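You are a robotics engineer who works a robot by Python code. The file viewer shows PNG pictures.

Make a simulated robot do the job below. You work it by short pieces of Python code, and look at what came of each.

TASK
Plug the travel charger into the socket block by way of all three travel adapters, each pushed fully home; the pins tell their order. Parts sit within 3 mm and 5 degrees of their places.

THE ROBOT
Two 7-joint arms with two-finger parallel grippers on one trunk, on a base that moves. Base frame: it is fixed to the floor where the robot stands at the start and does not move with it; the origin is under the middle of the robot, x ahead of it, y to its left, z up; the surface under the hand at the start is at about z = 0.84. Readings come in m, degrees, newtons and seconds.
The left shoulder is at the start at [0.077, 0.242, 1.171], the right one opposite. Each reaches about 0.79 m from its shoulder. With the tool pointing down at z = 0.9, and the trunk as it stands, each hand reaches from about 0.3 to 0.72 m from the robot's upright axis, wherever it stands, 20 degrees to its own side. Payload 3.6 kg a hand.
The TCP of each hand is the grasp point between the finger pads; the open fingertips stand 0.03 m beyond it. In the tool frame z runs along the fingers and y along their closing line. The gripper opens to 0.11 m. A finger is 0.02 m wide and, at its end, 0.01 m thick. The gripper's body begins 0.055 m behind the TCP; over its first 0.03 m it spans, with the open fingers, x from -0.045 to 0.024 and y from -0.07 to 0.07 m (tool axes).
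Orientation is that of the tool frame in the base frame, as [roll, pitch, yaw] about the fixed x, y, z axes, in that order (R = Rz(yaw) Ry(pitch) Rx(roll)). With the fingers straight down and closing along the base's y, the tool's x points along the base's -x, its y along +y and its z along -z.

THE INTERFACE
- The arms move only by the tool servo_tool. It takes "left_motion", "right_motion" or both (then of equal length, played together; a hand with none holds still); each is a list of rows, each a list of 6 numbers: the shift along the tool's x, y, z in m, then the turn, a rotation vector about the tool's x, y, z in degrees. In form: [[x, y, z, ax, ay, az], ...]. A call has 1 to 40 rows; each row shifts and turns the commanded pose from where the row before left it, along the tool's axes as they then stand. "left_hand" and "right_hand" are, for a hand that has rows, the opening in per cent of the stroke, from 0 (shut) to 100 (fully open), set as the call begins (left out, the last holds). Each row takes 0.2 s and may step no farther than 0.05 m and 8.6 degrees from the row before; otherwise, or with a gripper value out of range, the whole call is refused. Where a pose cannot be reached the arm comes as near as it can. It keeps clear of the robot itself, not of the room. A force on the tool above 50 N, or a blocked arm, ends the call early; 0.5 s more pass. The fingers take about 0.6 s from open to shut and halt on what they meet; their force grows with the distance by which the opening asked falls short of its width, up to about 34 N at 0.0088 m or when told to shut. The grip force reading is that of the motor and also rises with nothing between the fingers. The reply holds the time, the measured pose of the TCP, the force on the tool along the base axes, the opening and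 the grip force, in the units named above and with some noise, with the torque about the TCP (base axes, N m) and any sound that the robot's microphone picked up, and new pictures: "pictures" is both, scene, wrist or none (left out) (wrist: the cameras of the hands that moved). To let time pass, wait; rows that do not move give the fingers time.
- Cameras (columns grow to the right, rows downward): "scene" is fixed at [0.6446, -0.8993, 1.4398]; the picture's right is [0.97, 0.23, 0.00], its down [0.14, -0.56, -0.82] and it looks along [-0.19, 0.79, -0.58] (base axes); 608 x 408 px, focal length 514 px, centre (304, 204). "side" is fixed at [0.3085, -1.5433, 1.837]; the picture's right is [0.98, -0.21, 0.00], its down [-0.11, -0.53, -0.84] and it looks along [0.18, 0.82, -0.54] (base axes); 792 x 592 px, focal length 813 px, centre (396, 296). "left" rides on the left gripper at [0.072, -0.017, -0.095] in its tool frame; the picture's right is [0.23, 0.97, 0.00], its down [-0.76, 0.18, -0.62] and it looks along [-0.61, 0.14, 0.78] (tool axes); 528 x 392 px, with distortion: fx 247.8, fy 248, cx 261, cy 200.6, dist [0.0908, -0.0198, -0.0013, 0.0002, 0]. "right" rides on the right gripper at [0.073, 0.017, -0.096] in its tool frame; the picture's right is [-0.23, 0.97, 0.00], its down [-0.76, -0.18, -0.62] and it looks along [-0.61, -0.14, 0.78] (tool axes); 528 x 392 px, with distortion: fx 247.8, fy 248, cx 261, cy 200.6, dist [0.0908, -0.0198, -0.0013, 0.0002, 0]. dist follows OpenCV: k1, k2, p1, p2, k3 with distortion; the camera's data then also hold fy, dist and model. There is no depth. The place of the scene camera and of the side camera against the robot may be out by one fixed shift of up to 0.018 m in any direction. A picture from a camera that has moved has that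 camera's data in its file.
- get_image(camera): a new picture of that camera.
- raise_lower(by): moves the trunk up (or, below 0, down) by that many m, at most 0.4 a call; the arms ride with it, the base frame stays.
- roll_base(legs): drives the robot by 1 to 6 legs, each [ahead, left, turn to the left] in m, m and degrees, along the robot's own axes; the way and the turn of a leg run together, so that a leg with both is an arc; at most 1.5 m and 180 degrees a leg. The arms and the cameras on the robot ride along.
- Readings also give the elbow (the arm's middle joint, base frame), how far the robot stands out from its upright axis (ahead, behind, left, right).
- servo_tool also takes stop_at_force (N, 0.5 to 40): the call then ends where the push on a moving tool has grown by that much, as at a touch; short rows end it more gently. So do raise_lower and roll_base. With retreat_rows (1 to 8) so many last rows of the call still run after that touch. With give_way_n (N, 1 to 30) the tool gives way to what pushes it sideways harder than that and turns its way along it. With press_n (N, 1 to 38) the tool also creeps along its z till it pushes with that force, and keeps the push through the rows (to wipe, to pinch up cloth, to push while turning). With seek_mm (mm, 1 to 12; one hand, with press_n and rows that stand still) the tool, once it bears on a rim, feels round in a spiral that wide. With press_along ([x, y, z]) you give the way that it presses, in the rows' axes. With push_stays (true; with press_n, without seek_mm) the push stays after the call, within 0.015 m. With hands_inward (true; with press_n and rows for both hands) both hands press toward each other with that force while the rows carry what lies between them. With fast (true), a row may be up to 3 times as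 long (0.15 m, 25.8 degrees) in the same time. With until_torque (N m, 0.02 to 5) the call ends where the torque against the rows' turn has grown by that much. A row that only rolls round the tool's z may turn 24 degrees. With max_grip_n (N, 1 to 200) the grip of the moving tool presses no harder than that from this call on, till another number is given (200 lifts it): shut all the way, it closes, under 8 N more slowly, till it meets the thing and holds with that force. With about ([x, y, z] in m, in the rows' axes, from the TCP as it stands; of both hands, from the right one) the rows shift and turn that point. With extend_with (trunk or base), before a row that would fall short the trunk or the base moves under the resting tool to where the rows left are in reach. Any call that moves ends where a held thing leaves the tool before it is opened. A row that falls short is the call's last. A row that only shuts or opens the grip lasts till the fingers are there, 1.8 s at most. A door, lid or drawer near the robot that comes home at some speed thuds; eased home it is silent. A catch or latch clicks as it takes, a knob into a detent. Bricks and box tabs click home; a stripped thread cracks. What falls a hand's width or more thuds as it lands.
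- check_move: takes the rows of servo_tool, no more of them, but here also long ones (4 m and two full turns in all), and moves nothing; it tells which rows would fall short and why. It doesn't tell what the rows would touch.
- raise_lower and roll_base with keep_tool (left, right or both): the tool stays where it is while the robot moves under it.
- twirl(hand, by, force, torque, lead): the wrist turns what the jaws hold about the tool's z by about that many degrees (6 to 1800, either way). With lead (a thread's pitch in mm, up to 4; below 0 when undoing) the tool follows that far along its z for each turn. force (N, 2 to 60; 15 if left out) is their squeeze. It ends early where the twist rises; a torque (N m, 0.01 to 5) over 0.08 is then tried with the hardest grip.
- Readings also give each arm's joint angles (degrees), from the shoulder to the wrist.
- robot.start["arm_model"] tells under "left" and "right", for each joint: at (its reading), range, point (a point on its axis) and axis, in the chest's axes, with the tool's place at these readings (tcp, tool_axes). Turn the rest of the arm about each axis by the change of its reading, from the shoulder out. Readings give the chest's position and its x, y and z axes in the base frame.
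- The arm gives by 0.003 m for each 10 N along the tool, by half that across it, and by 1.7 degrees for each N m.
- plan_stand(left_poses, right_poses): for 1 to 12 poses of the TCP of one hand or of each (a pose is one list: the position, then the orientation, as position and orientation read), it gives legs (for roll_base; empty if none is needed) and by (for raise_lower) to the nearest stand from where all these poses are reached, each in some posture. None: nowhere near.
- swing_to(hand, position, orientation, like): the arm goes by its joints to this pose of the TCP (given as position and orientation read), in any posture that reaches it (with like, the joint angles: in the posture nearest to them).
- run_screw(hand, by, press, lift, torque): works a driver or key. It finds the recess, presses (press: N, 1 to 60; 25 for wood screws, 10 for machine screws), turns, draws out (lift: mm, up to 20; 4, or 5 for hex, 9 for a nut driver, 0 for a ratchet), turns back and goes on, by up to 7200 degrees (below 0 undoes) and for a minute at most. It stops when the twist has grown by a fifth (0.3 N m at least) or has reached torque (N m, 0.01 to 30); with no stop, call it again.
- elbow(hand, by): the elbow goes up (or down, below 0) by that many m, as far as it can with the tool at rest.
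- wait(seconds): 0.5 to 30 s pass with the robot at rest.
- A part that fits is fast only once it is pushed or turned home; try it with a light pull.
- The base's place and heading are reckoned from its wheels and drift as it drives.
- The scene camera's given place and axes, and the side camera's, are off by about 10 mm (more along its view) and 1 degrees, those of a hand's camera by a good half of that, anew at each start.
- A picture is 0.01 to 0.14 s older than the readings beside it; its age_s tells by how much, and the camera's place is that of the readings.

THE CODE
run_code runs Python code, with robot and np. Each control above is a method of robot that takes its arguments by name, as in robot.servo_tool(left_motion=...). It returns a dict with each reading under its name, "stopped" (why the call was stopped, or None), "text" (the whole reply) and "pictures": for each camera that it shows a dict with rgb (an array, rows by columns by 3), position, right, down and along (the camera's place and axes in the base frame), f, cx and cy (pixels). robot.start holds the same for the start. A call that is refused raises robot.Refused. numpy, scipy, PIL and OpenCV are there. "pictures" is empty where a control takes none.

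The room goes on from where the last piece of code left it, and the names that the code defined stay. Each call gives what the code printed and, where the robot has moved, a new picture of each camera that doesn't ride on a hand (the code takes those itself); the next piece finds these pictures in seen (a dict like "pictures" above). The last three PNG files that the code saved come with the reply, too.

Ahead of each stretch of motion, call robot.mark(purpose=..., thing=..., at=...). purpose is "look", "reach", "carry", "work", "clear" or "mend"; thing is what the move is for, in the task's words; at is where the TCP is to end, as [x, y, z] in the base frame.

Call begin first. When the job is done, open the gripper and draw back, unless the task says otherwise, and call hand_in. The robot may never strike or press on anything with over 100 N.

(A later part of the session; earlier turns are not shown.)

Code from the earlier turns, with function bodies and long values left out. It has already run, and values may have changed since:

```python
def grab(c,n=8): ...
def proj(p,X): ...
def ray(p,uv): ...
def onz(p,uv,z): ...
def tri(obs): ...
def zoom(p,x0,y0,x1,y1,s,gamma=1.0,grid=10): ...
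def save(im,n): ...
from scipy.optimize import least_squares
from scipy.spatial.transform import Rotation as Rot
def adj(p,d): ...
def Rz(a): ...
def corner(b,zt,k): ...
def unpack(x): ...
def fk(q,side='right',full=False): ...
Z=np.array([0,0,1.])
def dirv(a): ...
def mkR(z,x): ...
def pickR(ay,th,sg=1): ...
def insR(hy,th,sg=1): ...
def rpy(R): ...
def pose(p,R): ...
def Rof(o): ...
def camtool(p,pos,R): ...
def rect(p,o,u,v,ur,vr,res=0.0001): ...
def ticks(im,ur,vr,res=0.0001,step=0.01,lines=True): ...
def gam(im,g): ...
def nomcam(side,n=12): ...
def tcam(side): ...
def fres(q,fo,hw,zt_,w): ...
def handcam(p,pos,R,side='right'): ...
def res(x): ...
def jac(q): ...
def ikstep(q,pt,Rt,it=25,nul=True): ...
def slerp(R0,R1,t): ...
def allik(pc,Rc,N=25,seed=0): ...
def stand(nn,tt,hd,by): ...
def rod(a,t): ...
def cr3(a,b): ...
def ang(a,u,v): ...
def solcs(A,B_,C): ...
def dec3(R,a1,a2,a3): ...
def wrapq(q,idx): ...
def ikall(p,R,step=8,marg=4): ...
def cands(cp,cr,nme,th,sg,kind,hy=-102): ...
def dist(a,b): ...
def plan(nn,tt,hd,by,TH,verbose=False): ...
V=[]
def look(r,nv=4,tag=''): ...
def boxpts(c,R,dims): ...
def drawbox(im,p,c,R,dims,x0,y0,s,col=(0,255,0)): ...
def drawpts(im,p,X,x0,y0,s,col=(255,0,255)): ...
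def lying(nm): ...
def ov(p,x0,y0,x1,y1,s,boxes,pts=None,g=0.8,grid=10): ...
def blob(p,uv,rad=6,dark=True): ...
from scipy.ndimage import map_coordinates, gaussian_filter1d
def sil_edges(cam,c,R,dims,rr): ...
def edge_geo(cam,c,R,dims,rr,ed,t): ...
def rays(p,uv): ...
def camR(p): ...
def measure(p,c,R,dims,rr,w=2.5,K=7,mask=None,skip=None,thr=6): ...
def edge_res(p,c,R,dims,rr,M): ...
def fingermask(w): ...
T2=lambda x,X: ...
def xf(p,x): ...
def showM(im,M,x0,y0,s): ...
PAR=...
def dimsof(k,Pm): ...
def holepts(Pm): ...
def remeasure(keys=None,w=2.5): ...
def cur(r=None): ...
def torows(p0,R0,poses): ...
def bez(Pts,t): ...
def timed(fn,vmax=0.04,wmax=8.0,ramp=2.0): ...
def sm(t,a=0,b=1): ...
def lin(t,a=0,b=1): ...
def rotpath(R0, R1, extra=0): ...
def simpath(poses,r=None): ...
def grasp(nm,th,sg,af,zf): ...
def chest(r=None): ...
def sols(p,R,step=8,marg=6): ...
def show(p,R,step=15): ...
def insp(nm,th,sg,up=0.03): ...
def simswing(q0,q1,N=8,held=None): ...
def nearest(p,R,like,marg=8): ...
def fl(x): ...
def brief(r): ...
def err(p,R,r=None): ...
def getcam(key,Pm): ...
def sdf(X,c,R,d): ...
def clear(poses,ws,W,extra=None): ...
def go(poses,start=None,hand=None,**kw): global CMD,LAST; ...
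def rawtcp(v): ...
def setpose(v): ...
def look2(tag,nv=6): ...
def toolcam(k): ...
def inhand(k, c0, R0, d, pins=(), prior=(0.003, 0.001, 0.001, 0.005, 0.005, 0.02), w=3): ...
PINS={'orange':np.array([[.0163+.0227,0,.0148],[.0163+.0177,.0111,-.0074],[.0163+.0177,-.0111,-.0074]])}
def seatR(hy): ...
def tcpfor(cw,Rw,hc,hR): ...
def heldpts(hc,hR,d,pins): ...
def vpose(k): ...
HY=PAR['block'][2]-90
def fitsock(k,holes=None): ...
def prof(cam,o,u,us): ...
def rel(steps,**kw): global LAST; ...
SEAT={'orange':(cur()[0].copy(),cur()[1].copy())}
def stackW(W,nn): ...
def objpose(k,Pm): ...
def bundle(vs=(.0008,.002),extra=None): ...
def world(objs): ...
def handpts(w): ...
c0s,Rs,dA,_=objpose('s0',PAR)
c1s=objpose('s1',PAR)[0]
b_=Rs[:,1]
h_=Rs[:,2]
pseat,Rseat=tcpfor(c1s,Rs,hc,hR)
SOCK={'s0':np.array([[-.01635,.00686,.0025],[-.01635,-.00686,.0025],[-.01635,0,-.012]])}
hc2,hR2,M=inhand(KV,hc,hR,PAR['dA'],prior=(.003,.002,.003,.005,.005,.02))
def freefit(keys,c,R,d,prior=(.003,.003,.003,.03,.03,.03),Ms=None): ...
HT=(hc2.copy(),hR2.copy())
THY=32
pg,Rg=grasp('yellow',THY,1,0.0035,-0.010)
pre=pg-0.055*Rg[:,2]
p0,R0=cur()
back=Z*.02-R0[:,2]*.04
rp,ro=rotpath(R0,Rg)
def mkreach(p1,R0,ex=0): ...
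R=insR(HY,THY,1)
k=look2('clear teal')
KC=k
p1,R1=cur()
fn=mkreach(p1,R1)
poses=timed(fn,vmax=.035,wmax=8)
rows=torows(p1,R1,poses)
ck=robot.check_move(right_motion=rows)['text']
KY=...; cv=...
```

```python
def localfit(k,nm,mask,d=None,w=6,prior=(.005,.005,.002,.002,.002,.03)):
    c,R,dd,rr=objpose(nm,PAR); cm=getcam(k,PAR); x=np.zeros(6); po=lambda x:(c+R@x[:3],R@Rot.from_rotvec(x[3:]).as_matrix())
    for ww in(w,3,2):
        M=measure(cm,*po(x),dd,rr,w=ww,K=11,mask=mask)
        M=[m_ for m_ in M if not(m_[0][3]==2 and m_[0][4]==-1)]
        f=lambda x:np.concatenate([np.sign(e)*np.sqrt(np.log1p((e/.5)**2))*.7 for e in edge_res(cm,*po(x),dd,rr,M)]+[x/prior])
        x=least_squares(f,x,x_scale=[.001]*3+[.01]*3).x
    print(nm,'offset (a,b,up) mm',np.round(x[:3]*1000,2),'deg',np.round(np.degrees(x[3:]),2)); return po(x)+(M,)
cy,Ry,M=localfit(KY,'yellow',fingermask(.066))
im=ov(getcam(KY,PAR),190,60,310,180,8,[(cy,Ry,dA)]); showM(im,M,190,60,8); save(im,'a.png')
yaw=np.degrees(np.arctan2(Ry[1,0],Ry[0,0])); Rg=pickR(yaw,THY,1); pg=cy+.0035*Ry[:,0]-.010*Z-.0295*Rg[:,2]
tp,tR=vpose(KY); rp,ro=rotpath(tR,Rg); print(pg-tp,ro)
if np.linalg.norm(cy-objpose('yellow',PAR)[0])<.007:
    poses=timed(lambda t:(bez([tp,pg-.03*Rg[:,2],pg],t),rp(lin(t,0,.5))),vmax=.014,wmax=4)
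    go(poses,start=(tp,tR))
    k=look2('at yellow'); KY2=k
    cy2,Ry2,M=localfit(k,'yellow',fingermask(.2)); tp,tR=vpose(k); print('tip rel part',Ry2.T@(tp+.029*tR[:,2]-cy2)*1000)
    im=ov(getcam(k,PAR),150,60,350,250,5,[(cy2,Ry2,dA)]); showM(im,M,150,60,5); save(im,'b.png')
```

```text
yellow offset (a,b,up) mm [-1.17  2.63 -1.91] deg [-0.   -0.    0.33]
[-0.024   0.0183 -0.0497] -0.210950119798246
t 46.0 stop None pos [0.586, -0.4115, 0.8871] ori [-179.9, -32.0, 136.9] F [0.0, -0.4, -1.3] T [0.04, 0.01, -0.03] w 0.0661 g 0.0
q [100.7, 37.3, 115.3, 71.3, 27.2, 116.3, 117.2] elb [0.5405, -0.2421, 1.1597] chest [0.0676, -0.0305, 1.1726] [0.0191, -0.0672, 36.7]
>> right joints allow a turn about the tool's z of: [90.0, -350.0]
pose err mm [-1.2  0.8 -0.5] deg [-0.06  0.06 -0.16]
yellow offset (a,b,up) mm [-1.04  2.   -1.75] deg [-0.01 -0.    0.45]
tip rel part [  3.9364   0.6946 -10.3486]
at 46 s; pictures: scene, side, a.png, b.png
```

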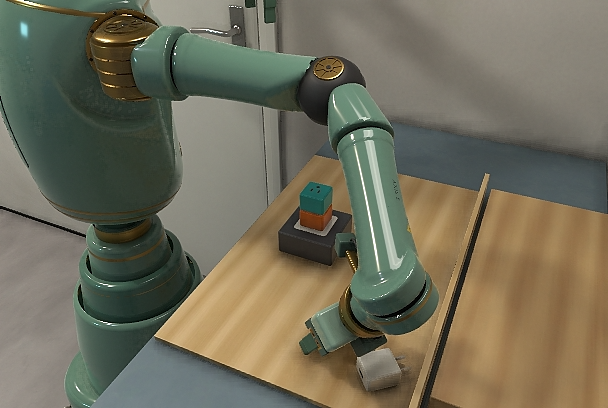

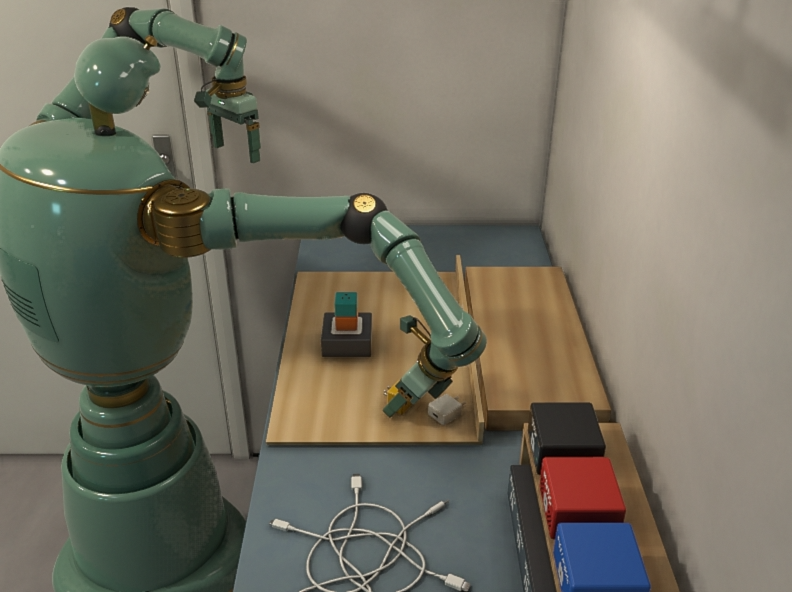

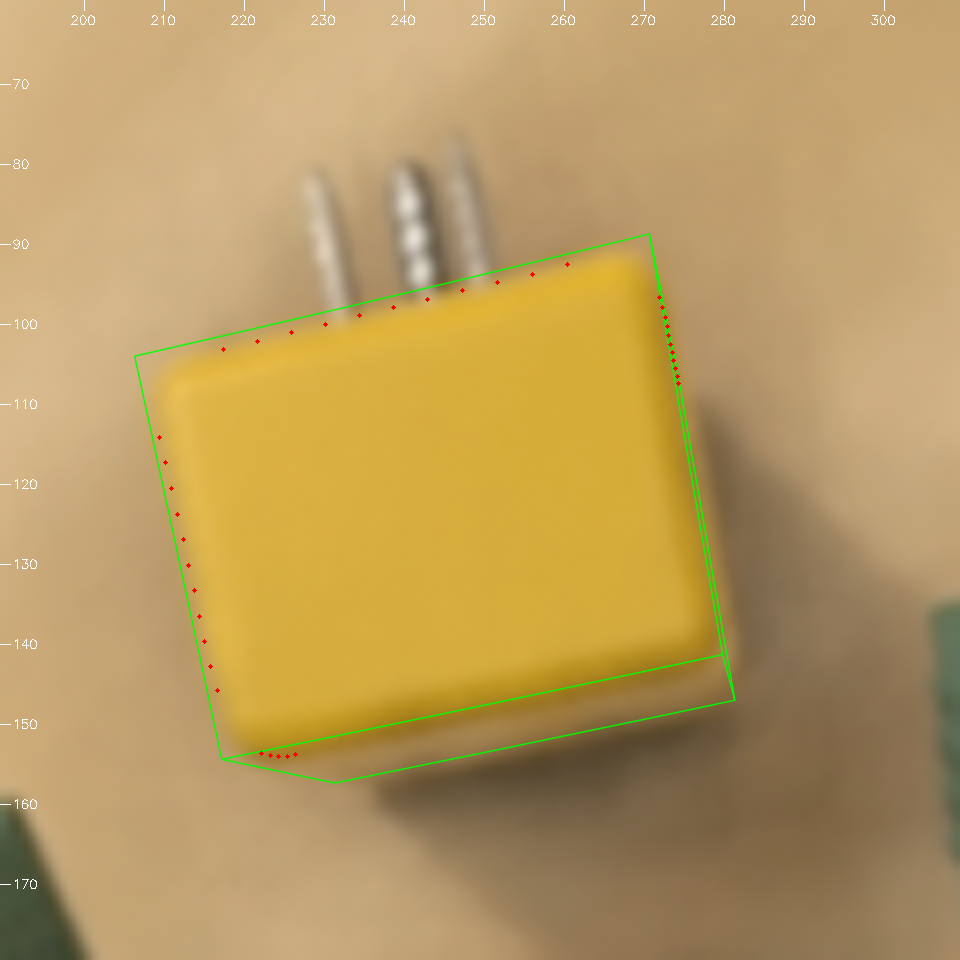

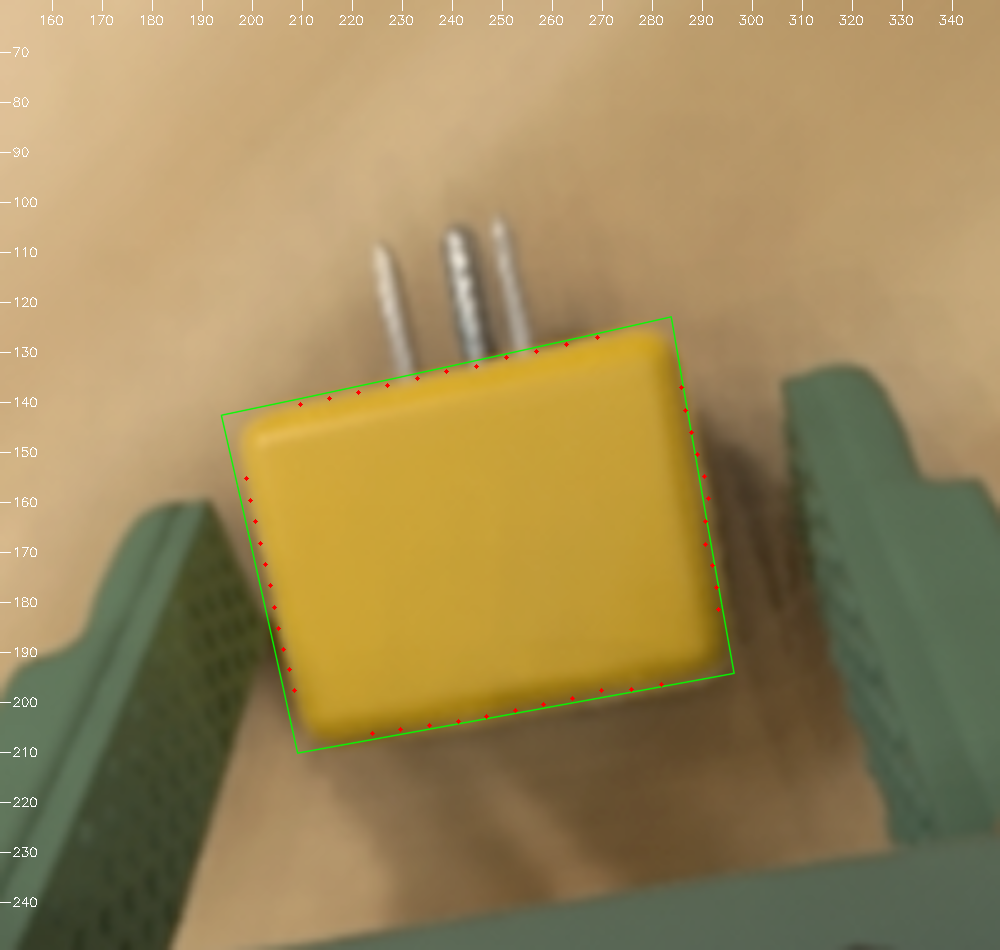

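```python
LAST=robot.servo_tool(right_motion=[[0,0,0,0,0,0]],right_hand=0); brief(LAST)
KH=look2('hold yellow'); tp,tR=vpose(KH); hc0=tR.T@(cy2-tp); hc0[1]=0
hc,hR,M=inhand(KH,hc0,tR.T@Ry2,PAR['dA'],prior=(.003,.002,.003,.005,.005,.02)); print(hc,'tip rel part',hR.T@([0,0,.029]-hc)*1000)
PINS['yellow']=np.array([[.0163+.0165,.00635,.003],[.0163+.0165,-.00635,.003],[.0163+.020,0,-.0089]])
im=ov(toolcam(KH),150,80,350,250,6,[(hc,hR,dA)],hc+PINS['yellow']@hR.T); showM(im,M,150,80,6); save(im,'a.png')
c2s=objpose('s2',PAR)[0]+Z*.0018-b_*.0006
pseat,Rseat=tcpfor(c2s,Rs,hc,hR); ph=pseat+Z*.033
p0,R0=cur(); ca=p0+R0@hc; cb=ph+Rseat@hc
for ex in(0,1,-1):
    rp,ro=rotpath(R0,Rseat,ex)
    if abs(ro)>260: continue
    def fn(t):
        R=rp(lin(t,.15,.92),lin(t,.1,.9)); return bez([ca,ca+Z*.16,cb+Z*.04+h_*.05,cb+Z*.04,cb],t)-R@hc,R
    poses=timed(fn,vmax=.03,wmax=8.2); rows=torows(p0,R0,poses); print('ex',ex,ro,len(rows))
    clear([fn(t) for t in np.linspace(0,1,100)],.043,world(['block','charger','s0','s1']),heldpts(hc,hR,dA,PINS['yellow'])); simpath(poses); print(robot.check_move(right_motion=rows)['text'])
clear([(pseat,Rseat)],.043,world(['block','charger','s0','s1']))
```

```text
t 46.9 stop None pos [0.5877, -0.4111, 0.8872] ori [-179.7, -32.0, 136.8] F [0.4, -0.4, -0.1] T [-0.02, 0.01, -0.01] w 0.0434 g 34.1
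q [100.6, 37.4, 115.3, 71.2, 27.2, 116.4, 117.2] elb [0.5405, -0.2417, 1.1603] chest [0.068, -0.0302, 1.1724] [0.0191, -0.0672, 36.7]
>> right joints allow a turn about the tool's z of: [90.0, -350.0]
inhand delta mm [-0.43  0.64  0.69] deg [0.02 0.01 0.19]
[ 0.0027 -0.0006  0.0179] tip rel part [  3.5623  -0.6361 -10.8161]
ex 0 -136.23079752828494 23
{('fing', 'charger'): (31.6, 0), ('fing', 's1'): (38.9, 99), ('fing', 'board'): (3.9, 0), ('held', 'charger'): (38.6, 0), ('held', 's1'): (14.8, 99), ('held', 'board'): (-1.1, 0)}
2 [109.  34. 108.  77.  20. 121. 113.] 0.0 [ 0.54 -0.22  1.2 ]
5 [125.  29. 107.  88.  14. 116.  95.] 0.0 [ 0.52 -0.21  1.28]
8 [137.  24. 107. 100.  15. 112.  76.] 0.0 [ 0.5  -0.2   1.33]
11 [144.  19. 107. 111.  19. 110.  54.] 0.0 [ 0.47 -0.19  1.36]
14 [147.  15. 108. 120.  25. 110.  29.] 0.0 [ 0.46 -0.18  1.38]
17 [148.  14. 109. 127.  31. 111.   1.] 0.0 [ 0.45 -0.17  1.38]
20 [147.  17. 112. 132.  37. 111. -27.] 0.0 [ 0.46 -0.19  1.38]
22 [144.  20. 114. 133.  40. 113. -36.] 0.0 [ 0.47 -0.19  1.36]
every row is in reach
ex 1 223.76920247171506 33
{('fing', 'charger'): (31.6, 0), ('fing', 's1'): (38.9, 99), ('fing', 'board'): (3.9, 0), ('held', 'charger'): (38.6, 0), ('held', 's1'): (14.8, 99), ('held', 'board'): (-1.1, 0)}
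2 [109.  34. 108.  77.  20. 121. 113.] 0.0 [ 0.54 -0.22  1.2 ]
5 [111.  29. 102.  84.  17. 129. 128.] 0.0 [ 0.54 -0.2   1.22]
8 [113.  25.  98.  92.  13. 138. 142.] 0.0 [ 0.53 -0.18  1.23]
11 [113.  21.  95. 100.   7. 148. 155.] 0.0 [ 0.53 -0.16  1.23]
14 [113.  17.  93. 107.  -0. 159. 166.] 0.0 [ 0.52 -0.14  1.24]
15 [113.  15.  92. 109.  -3. 162. 170.] 0.0023 [ 0.52 -0.13  1.24]
16 [114.  14.  92. 112.  -6. 162. 170.] 0.0383 [ 0.52 -0.13  1.24]
17 [114.  14.  93. 113. -10. 162. 170.] 0.0747 [ 0.52 -0.12  1.25]
18 [115.  13.  93. 115. -14. 162. 170.] 0.1115 [ 0.52 -0.12  1.25]
19 [117.  13.  94. 116. -18. 162. 170.] 0.1486 [ 0.51 -0.12  1.26]
20 [118.  14.  95. 118. -22. 162. 170.] 0.186 [ 0.51 -0.13  1.26]
21 [120.  15.  96. 119. -26. 162. 170.] 0.2237 [ 0.51 -0.13  1.27]
22 [122.  16.  97. 120. -30. 162. 170.] 0.2617 [ 0.51 -0.14  1.28]
23 [125.  18.  99. 120. -34. 162. 170.] 0.3001 [ 0.51 -0.16  1.29]
24 [127.  21. 100. 121. -39. 162. 170.] 0.3388 [ 0.51 -0.17  1.3 ]
25 [130.  24. 102. 122. -43. 162. 170.] 0.378 [ 0.51 -0.19  1.3 ]
26 [133.  29. 103. 122. -48. 162. 170.] 0.419 [ 0.51 -0.22  1.31]
27 [142.  42. 104. 115. -70. 162. 170.] 0.5258 [ 0.49 -0.3   1.31]
29 [  -2.   33.   64.  132. -131.  139.   86.] 0.0 [ 0.31 -0.39  0.92]
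32 [ -12.   31.   63.  133. -119.  119.  104.] 0.0 [ 0.27 -0.41  0.93]
right hand would fall short: row 17, 18, 19, 20, 21, 22, 23, 24, 25, 26, 27, 28, 29, 30, 31, 32, 33 (row 17: joint 6, 7 at its end (1 is at the shoulder); short by 0.003 m and 3.0 degrees; another posture of the arm reaches the last pose; with extend_with the robot looks for a place from which the rows are in reach)
{('fing', 's0'): (38.6, 0), ('fing', 's1'): (5.9, 0)}
at 47 s; pictures: scene, side, a.png
```

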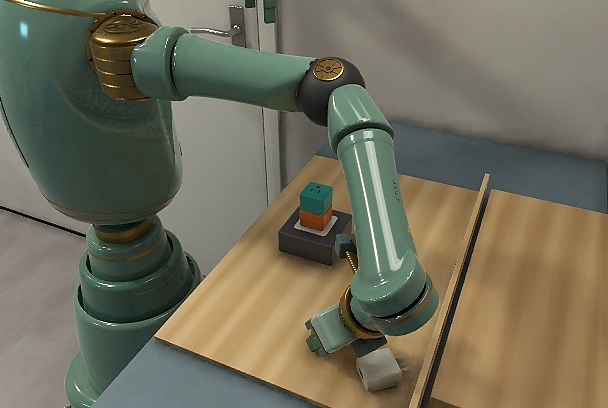

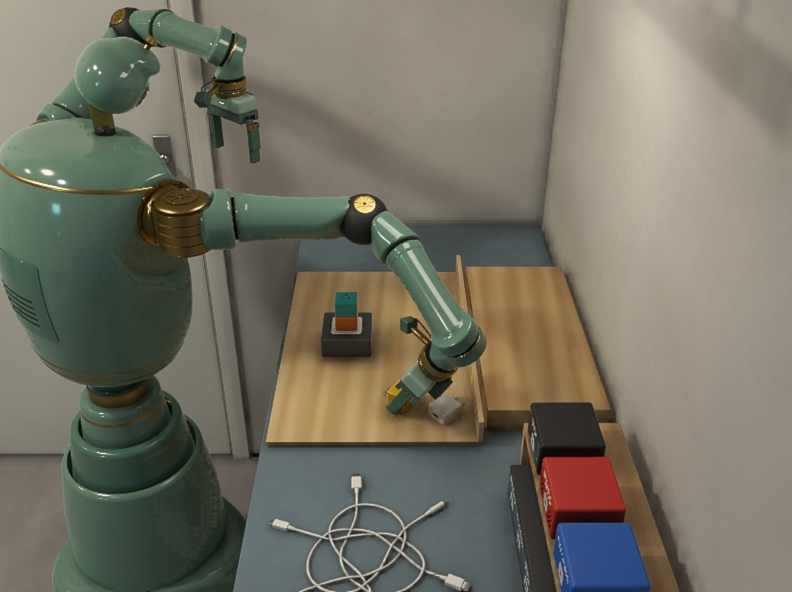

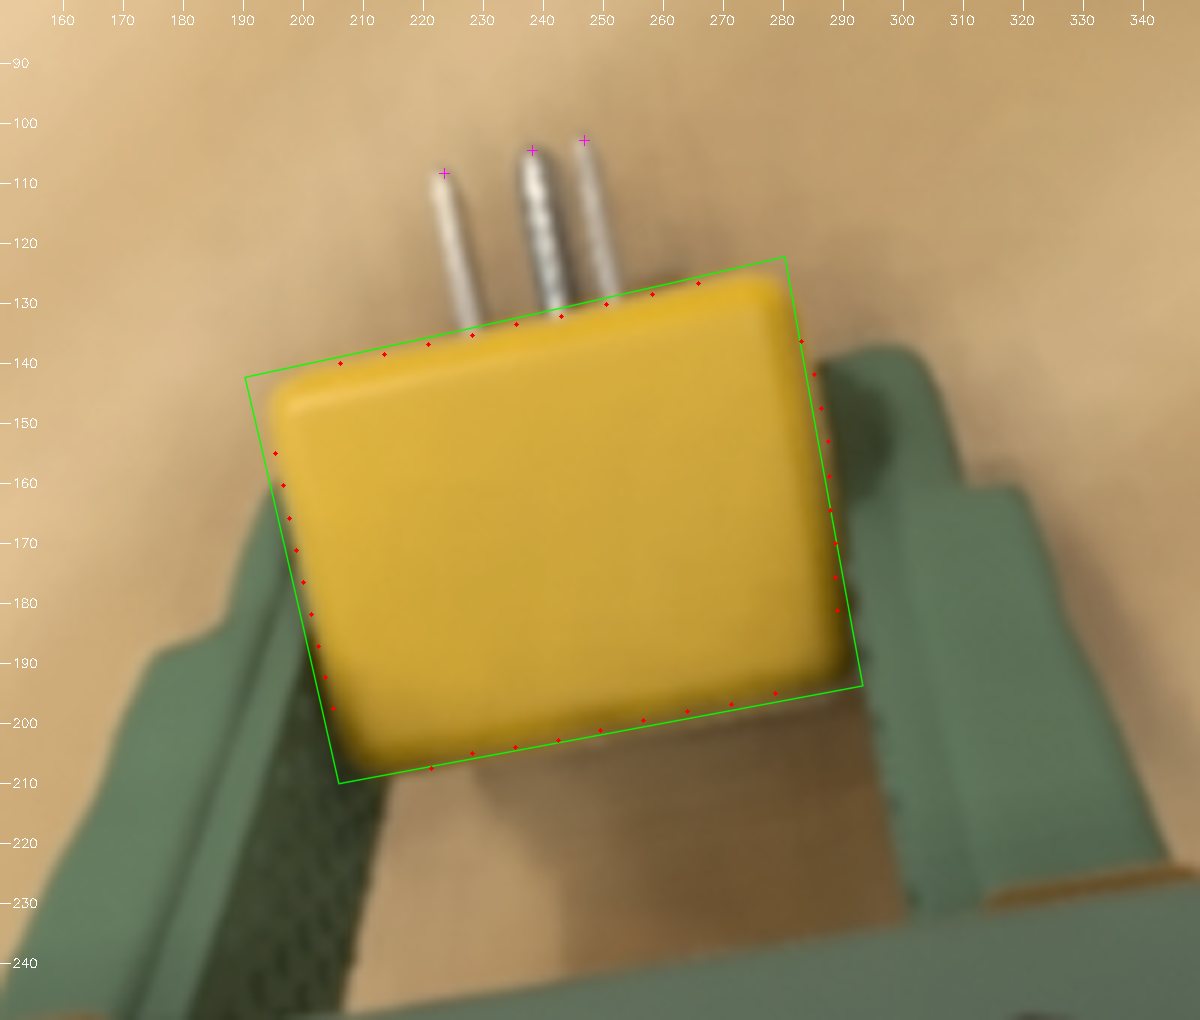

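```python
rp,ro=rotpath(R0,Rseat,0); poses=timed(fn,vmax=.03,wmax=8.2)
robot.mark(purpose='carry',thing='yellow travel adapter to the teal adapter',at=fl(pseat))
go(poses)
KV=look2('hover yellow'); cv=getcam(KV,PAR)
hc2,hR2,M=inhand(KV,hc,hR,PAR['dA'],prior=(.003,.002,.003,.005,.005,.02))
cw=V[KV]['tp']+V[KV]['tR']@hc2;Rw=V[KV]['tR']@hR2
SOCK['s1']=np.array([[-.01635,.00635,.0028],[-.01635,-.00635,.0028],[-.01635,0,-.009]])
c1t=c1s+Z*.0013-b_*.0006
save(ov(cv,130,0,330,230,5,[(c1t,Rs,dA),(cw,Rw,dA)],list(c1t+SOCK['s1']@Rs.T)+list(cw+PINS['yellow']@Rw.T)),'a.png')
print('rel seat',Rs.T@(cw-c2s)*1000,np.degrees(Rot.from_matrix(Rs.T@Rw).as_rotvec()))
```

```text
t 52.0 stop None pos [0.5053, -0.2049, 1.0292] ori [179.1, 58.2, -101.4] F [-1.1, 0.1, -0.7] T [-0.01, 0.01, 0.02] w 0.0434 g 33.8
q [153.9, 24.3, 115.8, 133.1, 43.0, 98.7, -26.3] elb [0.4558, -0.2334, 1.387] chest [0.0675, -0.0306, 1.1738] [0.0191, -0.0672, 36.7]
>> right joints allow a turn about the tool's z of: [250.0, -160.0]
pose err mm [-1.7 -1.   1.6] deg [ 0.21 -0.08  0.09]
inhand delta mm [-0.54 -0.65  2.18] deg [-0.01 -0.01 -0.05]
rel seat [-34.6314  -2.6492   3.2994] [-0.1365  0.2754 -0.0409]
at 52 s; pictures: scene, side, a.png
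```

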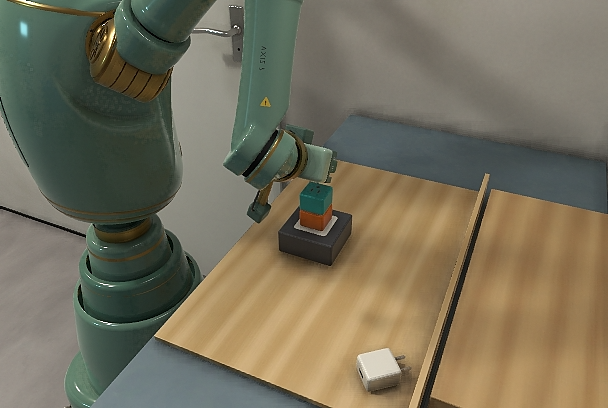

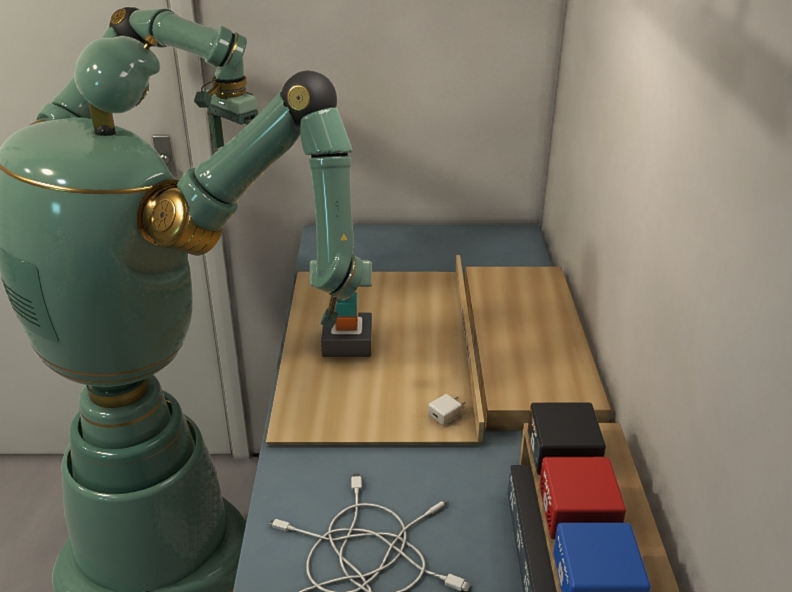

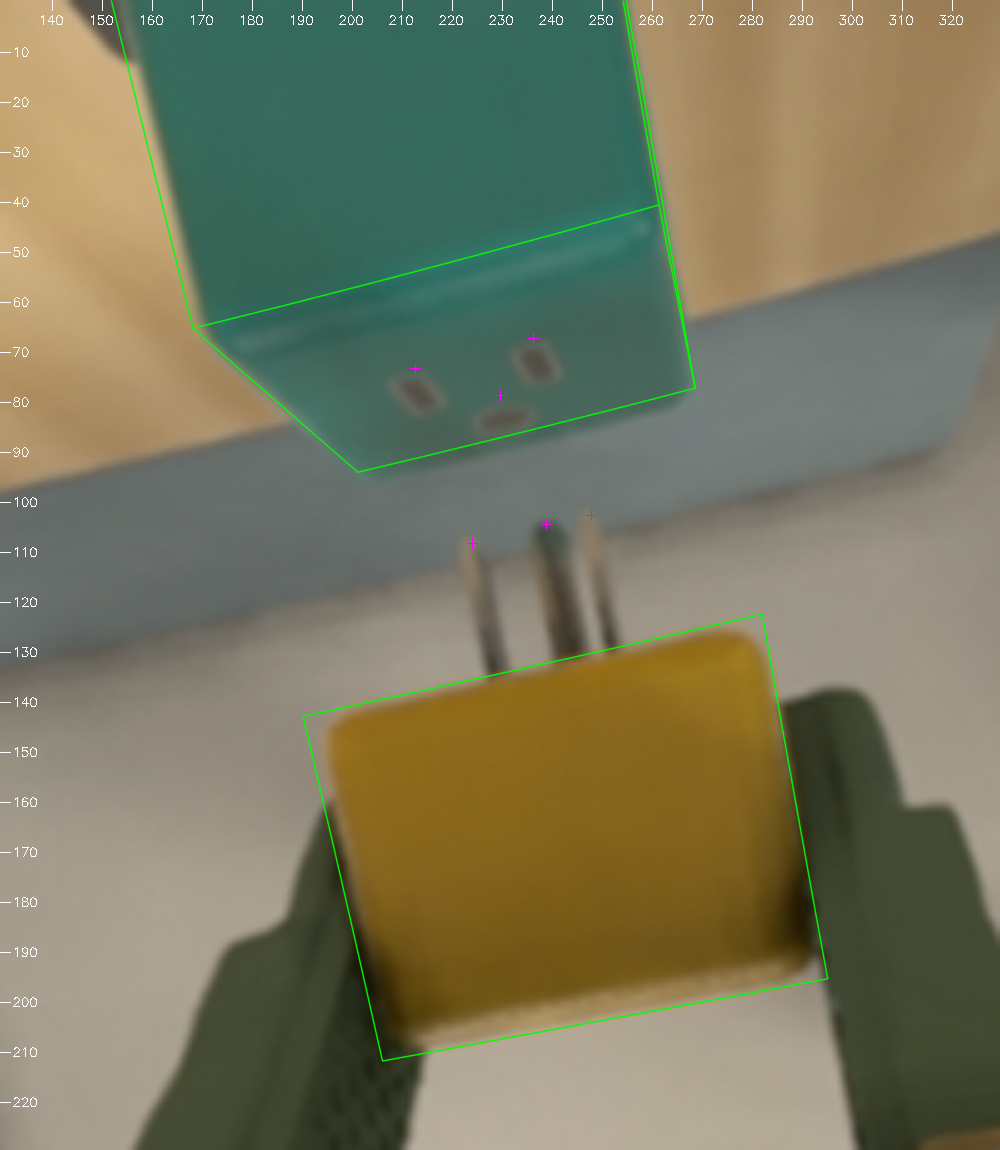

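```python
def darkc(cam,X,u,v_,ru,rv,res=.00005):
    # centroid of a dark hole in its own plane
    us=np.arange(-ru,ru+res/2,res);vs=np.arange(-rv,rv+res/2,res);U,W_=np.meshgrid(us,vs); X=np.array(X,float)
    for it in range(4):
        uv=proj(cam,X+U.reshape(-1,1)*u+W_.reshape(-1,1)*v_); g=map_coordinates(cam['avg'].mean(2),[uv[:,1],uv[:,0]],order=3).reshape(U.shape)
        bg=np.median(np.r_[g[0],g[-1],g[:,0],g[:,-1]]); d=bg-g; d=np.clip(d-.3*d.max(),0,None); X=X+u*(d*U).sum()/d.sum()+v_*(d*W_).sum()/d.sum()
    return X
# hole pattern from the earlier teal views
for kk in (KV-6 if False else None,):pass
print([(i,v['tag']) for i,v in enumerate(V)])
kt=[i for i,v in enumerate(V) if v['tag']=='hover teal'][0]; tc=toolcam(kt)
pat=np.array([HT[1].T@(darkc(tc,HT[0]+HT[1]@x,HT[1][:,1],HT[1][:,2],.0045,.0055)-HT[0]) for x in SOCK['s1']]); print('pattern',pat*1000)
cv=getcam(KV,PAR)
c1g=c1t+Z*.0022
uvH=np.array([proj(cv,darkc(cv,c1g+Rs@x,b_,h_,.0045,.006))[0] for x in SOCK['s1']]); print(uvH)
def lowfit(cv,c,R,holes,uvH,mask,prior=(.005,.005,.005,.01,.005,.005)):
    po=lambda x:(c+R@x[:3],R@Rot.from_rotvec(x[3:]).as_matrix()); x=np.zeros(6)
    for it in range(2):
        M=measure(cv,*po(x),dA,PAR['dA'][3],w=2.5,K=13,mask=mask,skip=lambda e:(e[1]==0 and e[2]==1))
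        def f(x):
            cc,RR=po(x); return np.concatenate([np.sign(e)*np.sqrt(np.log1p((e/.4)**2))*.6 for e in edge_res(cv,cc,RR,dA,PAR['dA'][3],M)]+[((proj(cv,cc+holes@RR.T)-uvH)/.2).ravel(),x/prior])
        s=least_squares(f,x,x_scale=[.001]*3+[.01]*3);x=s.x
    print('lower offset',np.round(x[:3]*1000,2),np.round(np.degrees(x[3:]),2),'sd',np.round(np.sqrt(np.diag(np.linalg.inv(s.jac.T@s.jac)))*1000,2),'hole res',np.round(s.fun[-12:-6]*.2,2)); return po(x)+(M,)
holes=pat-[0,pat[:2,1].mean(),0]
cl,Rl,M=lowfit(cv,c1g,Rs,holes,uvH,None)
im=ov(cv,130,0,330,140,7,[(cl,Rl,dA)],list(cl+holes@Rl.T)); showM(im,M,130,0,7); save(im,'a.png')
print('slots in fitted plane',[np.round(Rl.T@(darkc(cv,cl+Rl@x,Rl[:,1],Rl[:,2],.0045,.006)-cl)*1000,2) for x in holes])
# yellow: blades and body width in the tool frame
def lines(cam,c,R,a0,a1,up,ur=.026):
    us=np.arange(-ur,ur,.00002); pr=np.mean([prof(cam,c+R[:,0]*a+R[:,2]*up,R[:,1],us) for a in np.linspace(a0,a1,9)],0); return us,pr
import scipy.signal as sg
for kk in(KH,KV):
    tc=toolcam(kk); us,pr=lines(tc,hc,hR,.020,.029,.003); g=np.linalg.norm(gaussian_filter1d(pr,10,axis=0,order=1),axis=1); pk=sg.find_peaks(g,height=.1)[0]; print(kk,'pins',np.round(us[pk]*1000,2),np.round(g[pk],2))
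    us,pr=lines(tc,hc,hR,.0105,.0125,.0185); g=np.linalg.norm(gaussian_filter1d(pr,10,axis=0,order=1),axis=1); pk=sg.find_peaks(g,height=.2)[0]; print(kk,'body',np.round(us[pk]*1000,2))
us,pr=lines(cv,cl,Rl,-.011,.008,.0185); g=np.linalg.norm(gaussian_filter1d(pr,10,axis=0,order=1),axis=1); pk=sg.find_peaks(g,height=.2)[0]; print('teal body',np.round(us[pk]*1000,2))
cw=V[KV]['tp']+V[KV]['tR']@hc;Rw=V[KV]['tR']@hR
print('yellow rel teal',Rl.T@(cw-cl)*1000,np.degrees(Rot.from_matrix(Rl.T@Rw).as_rotvec()))
ur=(-.025,.025);vr=(-.025,.085)
save(np.hstack([ticks(gam(rect(cv,cl+Rl[:,2]*hh,Rl[:,1],-Rl[:,0],ur,vr),.7),ur,vr,step=.005) for hh in(.003,.0185)]),'b.png')
```

```text
[(0, 'after roll'), (1, 'pre orange'), (2, 'at orange'), (3, 'hold orange'), (4, 'hover orange'), (5, 'orange in'), (6, 'orange in 2'), (7, 'orange home'), (8, 'pre teal'), (9, 'at teal'), (10, 'hold teal'), (11, 'hover teal'), (12, 'teal in'), (13, 'teal home'), (14, 'clear teal'), (15, 'pre yellow'), (16, 'at yellow'), (17, 'hold yellow'), (18, 'hover yellow')]
pattern [[-16.35     6.1406   3.0374]
 [-16.35    -6.5607   2.7223]
 [-16.35    -0.1751  -9.0292]]
[[213.1451  78.2963]
 [236.7938  72.1909]
 [231.0081  83.5634]]
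lower offset [ 0.01  0.17 -0.89] [-0.78  0.3  -0.02] sd [0.23 0.14 0.61 6.24 3.87 3.53] hole res [ 0.32 -0.06  0.17  0.22 -0.45 -0.32]
slots in fitted plane [array([-16.35,   6.52,   3.07]), array([-16.35,  -6.33,   3.03]), array([-16.35,  -0.13,  -9.72])]
17 pins [-17.28 -13.76 -12.52  -7.82  -6.66  -5.22  -3.48  -1.96  -0.48   0.62   4.82   6.2    7.68  11.86  16.22] [0.14 0.11 0.15 0.27 1.66 1.77 0.92 3.34 2.76 0.69 0.76 2.56 1.69 0.17 0.11]
17 body [-21.72 -20.74 -19.2   21.4 ]
18 pins [-7.16 -5.54 -3.84  0.04  4.88  7.46] [1.11 1.57 1.65 1.51 1.36 1.44]
18 body [-21.9   21.14]
teal body [-22.06 -21.02 -12.08  -2.84  21.52]
yellow rel teal [-65.1161  -2.2164   1.6308] [ 0.6484 -0.0228  0.0247]
at 52 s; pictures: a.png, b.png
```

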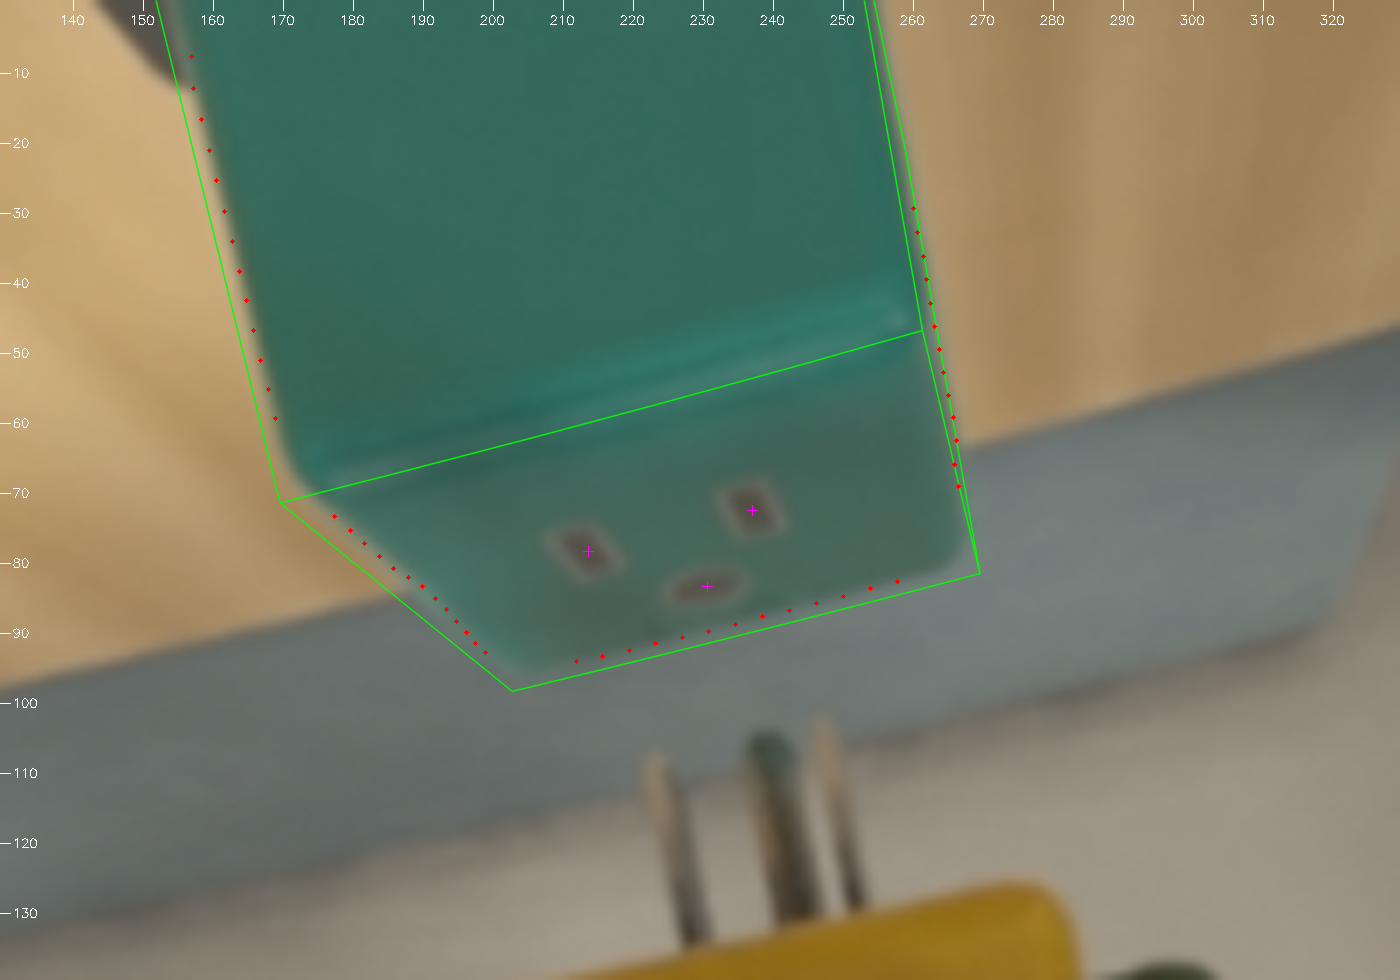

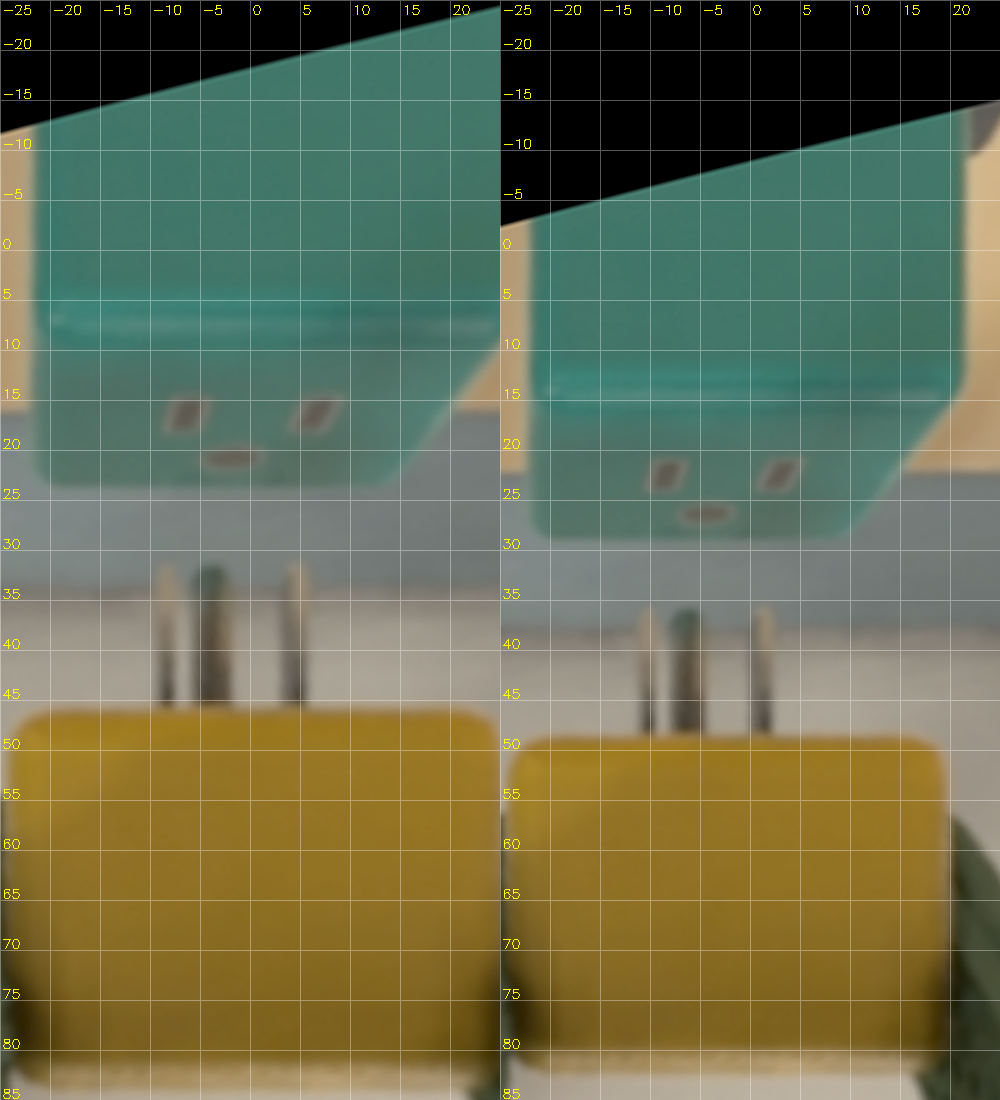

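```python
robot.mark(purpose='work',thing='push the yellow travel adapter into the teal adapter',at=fl(pseat+Z*.002))
rel([b_*.0012-Z*.003,b_*.00095-Z*.0045,-Z*.003])
def yellowcheck(tag):
    k=look2(tag); cv=getcam(k,PAR)
    uvH=np.array([proj(cv,darkc(cv,cl+Rl@x,b_,h_,.0045,.006))[0] for x in holes])
    c_,R_,M=lowfit(cv,cl,Rl,holes,uvH,np.pad(np.ones((290,528),bool),((102,0),(0,0))) if False else None)
    cw=V[k]['tp']+V[k]['tR']@hc;Rw=V[k]['tR']@hR
    print('yellow rel teal',R_.T@(cw-c_)*1000,np.degrees(Rot.from_matrix(R_.T@Rw).as_rotvec()))
    us,pr=lines(cv,c_,R_,-.011,.008,.0185); g=np.linalg.norm(gaussian_filter1d(pr,10,axis=0,order=1),axis=1); pk=sg.find_peaks(g,height=.2)[0]; print('teal body',np.round(us[pk]*1000,2))
    ur=(-.025,.025);vr=(-.0,.06)
    save(np.hstack([ticks(gam(rect(cv,c_+R_[:,2]*hh,R_[:,1],-R_[:,0],ur,vr,.00007),.7),ur,vr,.00007,step=.005) for hh in(.003,.0185)]),'b.png')
    return k
k=yellowcheck('yellow low')
```

```text
t 53.2 stop None pos [0.5077, -0.2054, 1.0172] ori [179.0, 58.2, -101.5] F [0.1, -0.4, -0.6] T [-0.04, -0.01, -0.01] w 0.0434 g 33.2
q [152.5, 25.9, 117.1, 132.4, 44.3, 98.0, -27.2] elb [0.461, -0.2353, 1.3756] chest [0.0674, -0.0306, 1.1738] [0.0191, -0.0672, 36.7]
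>> right joints allow a turn about the tool's z of: [250.0, -160.0]
moved mm [  2.4  -0.5 -12. ]
lower offset [  36.24   19.33 -129.17] [ 0.64  1.64 -0.1 ] sd [1.08 0.58 3.63 9.03 4.84 4.86] hole res [-5.96  3.42  5.77  0.71  0.21 -4.15]
yellow rel teal [-94.5002 -17.3456 127.7082] [ 0.0447 -1.7163  0.12  ]
teal body []
at 53 s; pictures: scene, side, b.png
```

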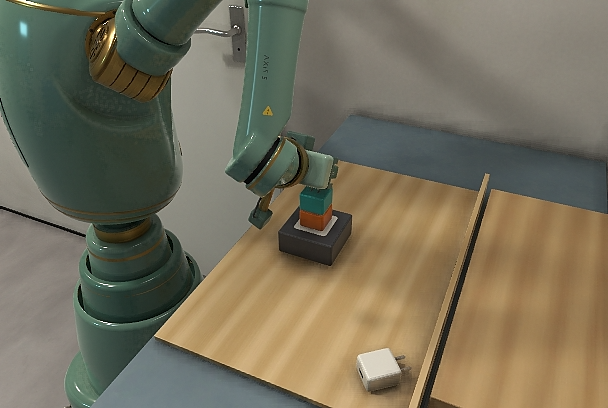

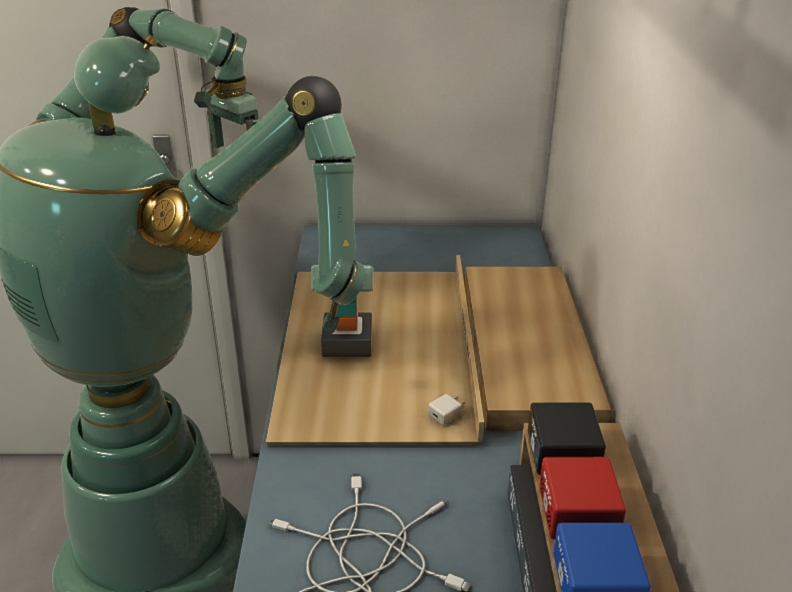

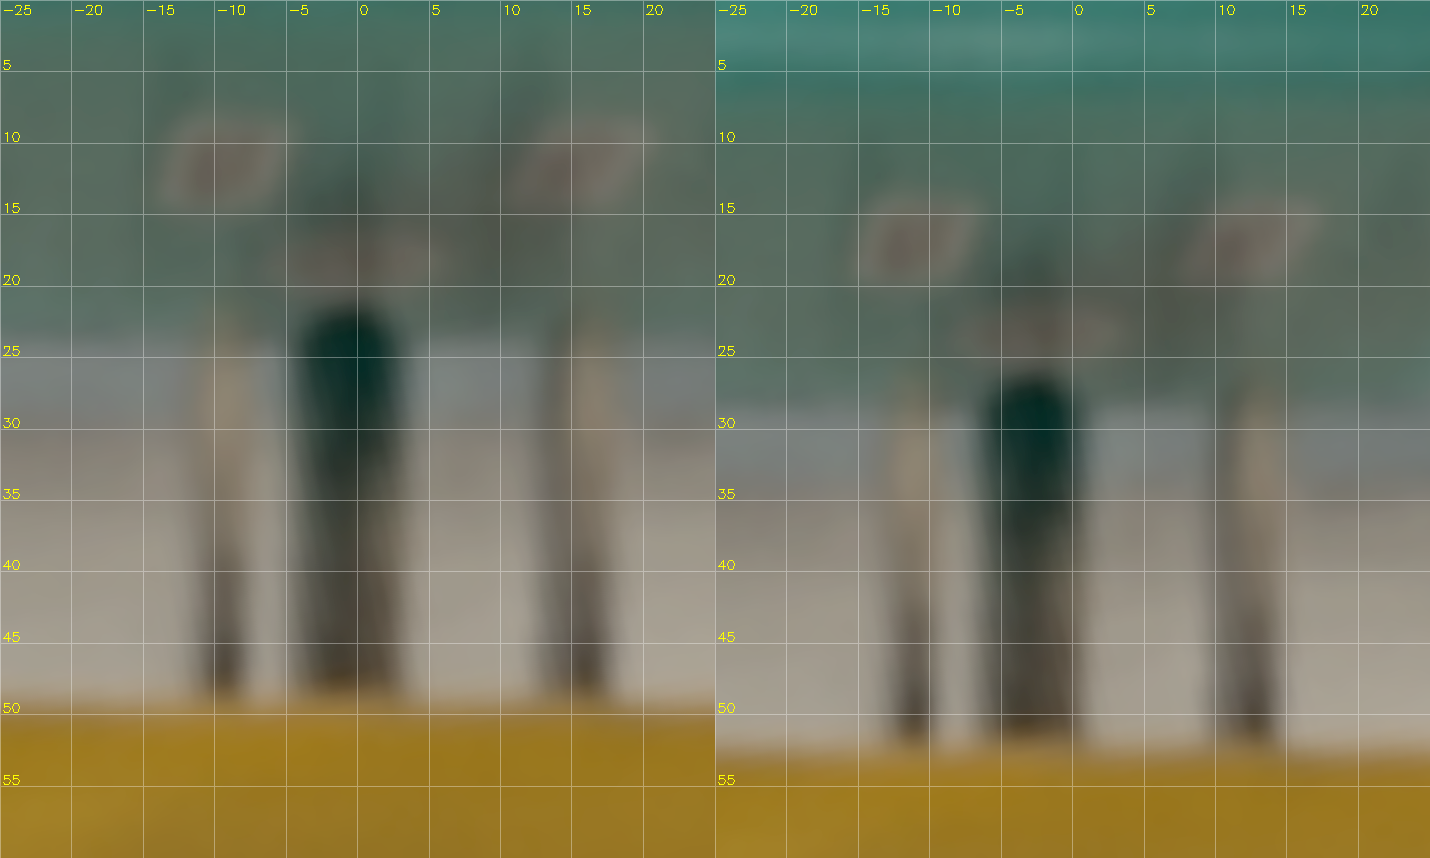

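```python
rel([-Z*.0015]*2+[-Z*.002]*4,stop_at_force=6)
print('height above seat mm',(cur()[0]-pseat)*1000)
k=look2('yellow in'); cv=getcam(k,PAR)
save(ov(cv,150,50,330,230,6,[],None),'a.png')
```

```text
t 54.8 stop None pos [0.5077, -0.2036, 1.0077] ori [179.2, 58.4, -101.2] F [2.4, 0.5, 3.6] T [0.09, -0.06, -0.02] w 0.0434 g 33.7
q [151.1, 27.6, 118.5, 131.9, 45.7, 97.1, -28.4] elb [0.4668, -0.2435, 1.3695] chest [0.0673, -0.0306, 1.1738] [0.0191, -0.0672, 36.7]
>> right joints allow a turn about the tool's z of: [250.0, -160.0]
moved mm [ 0.   1.8 -9.5]
height above seat mm [ 0.7326  0.3295 13.0662]
at 55 s; pictures: scene, side, a.png
```

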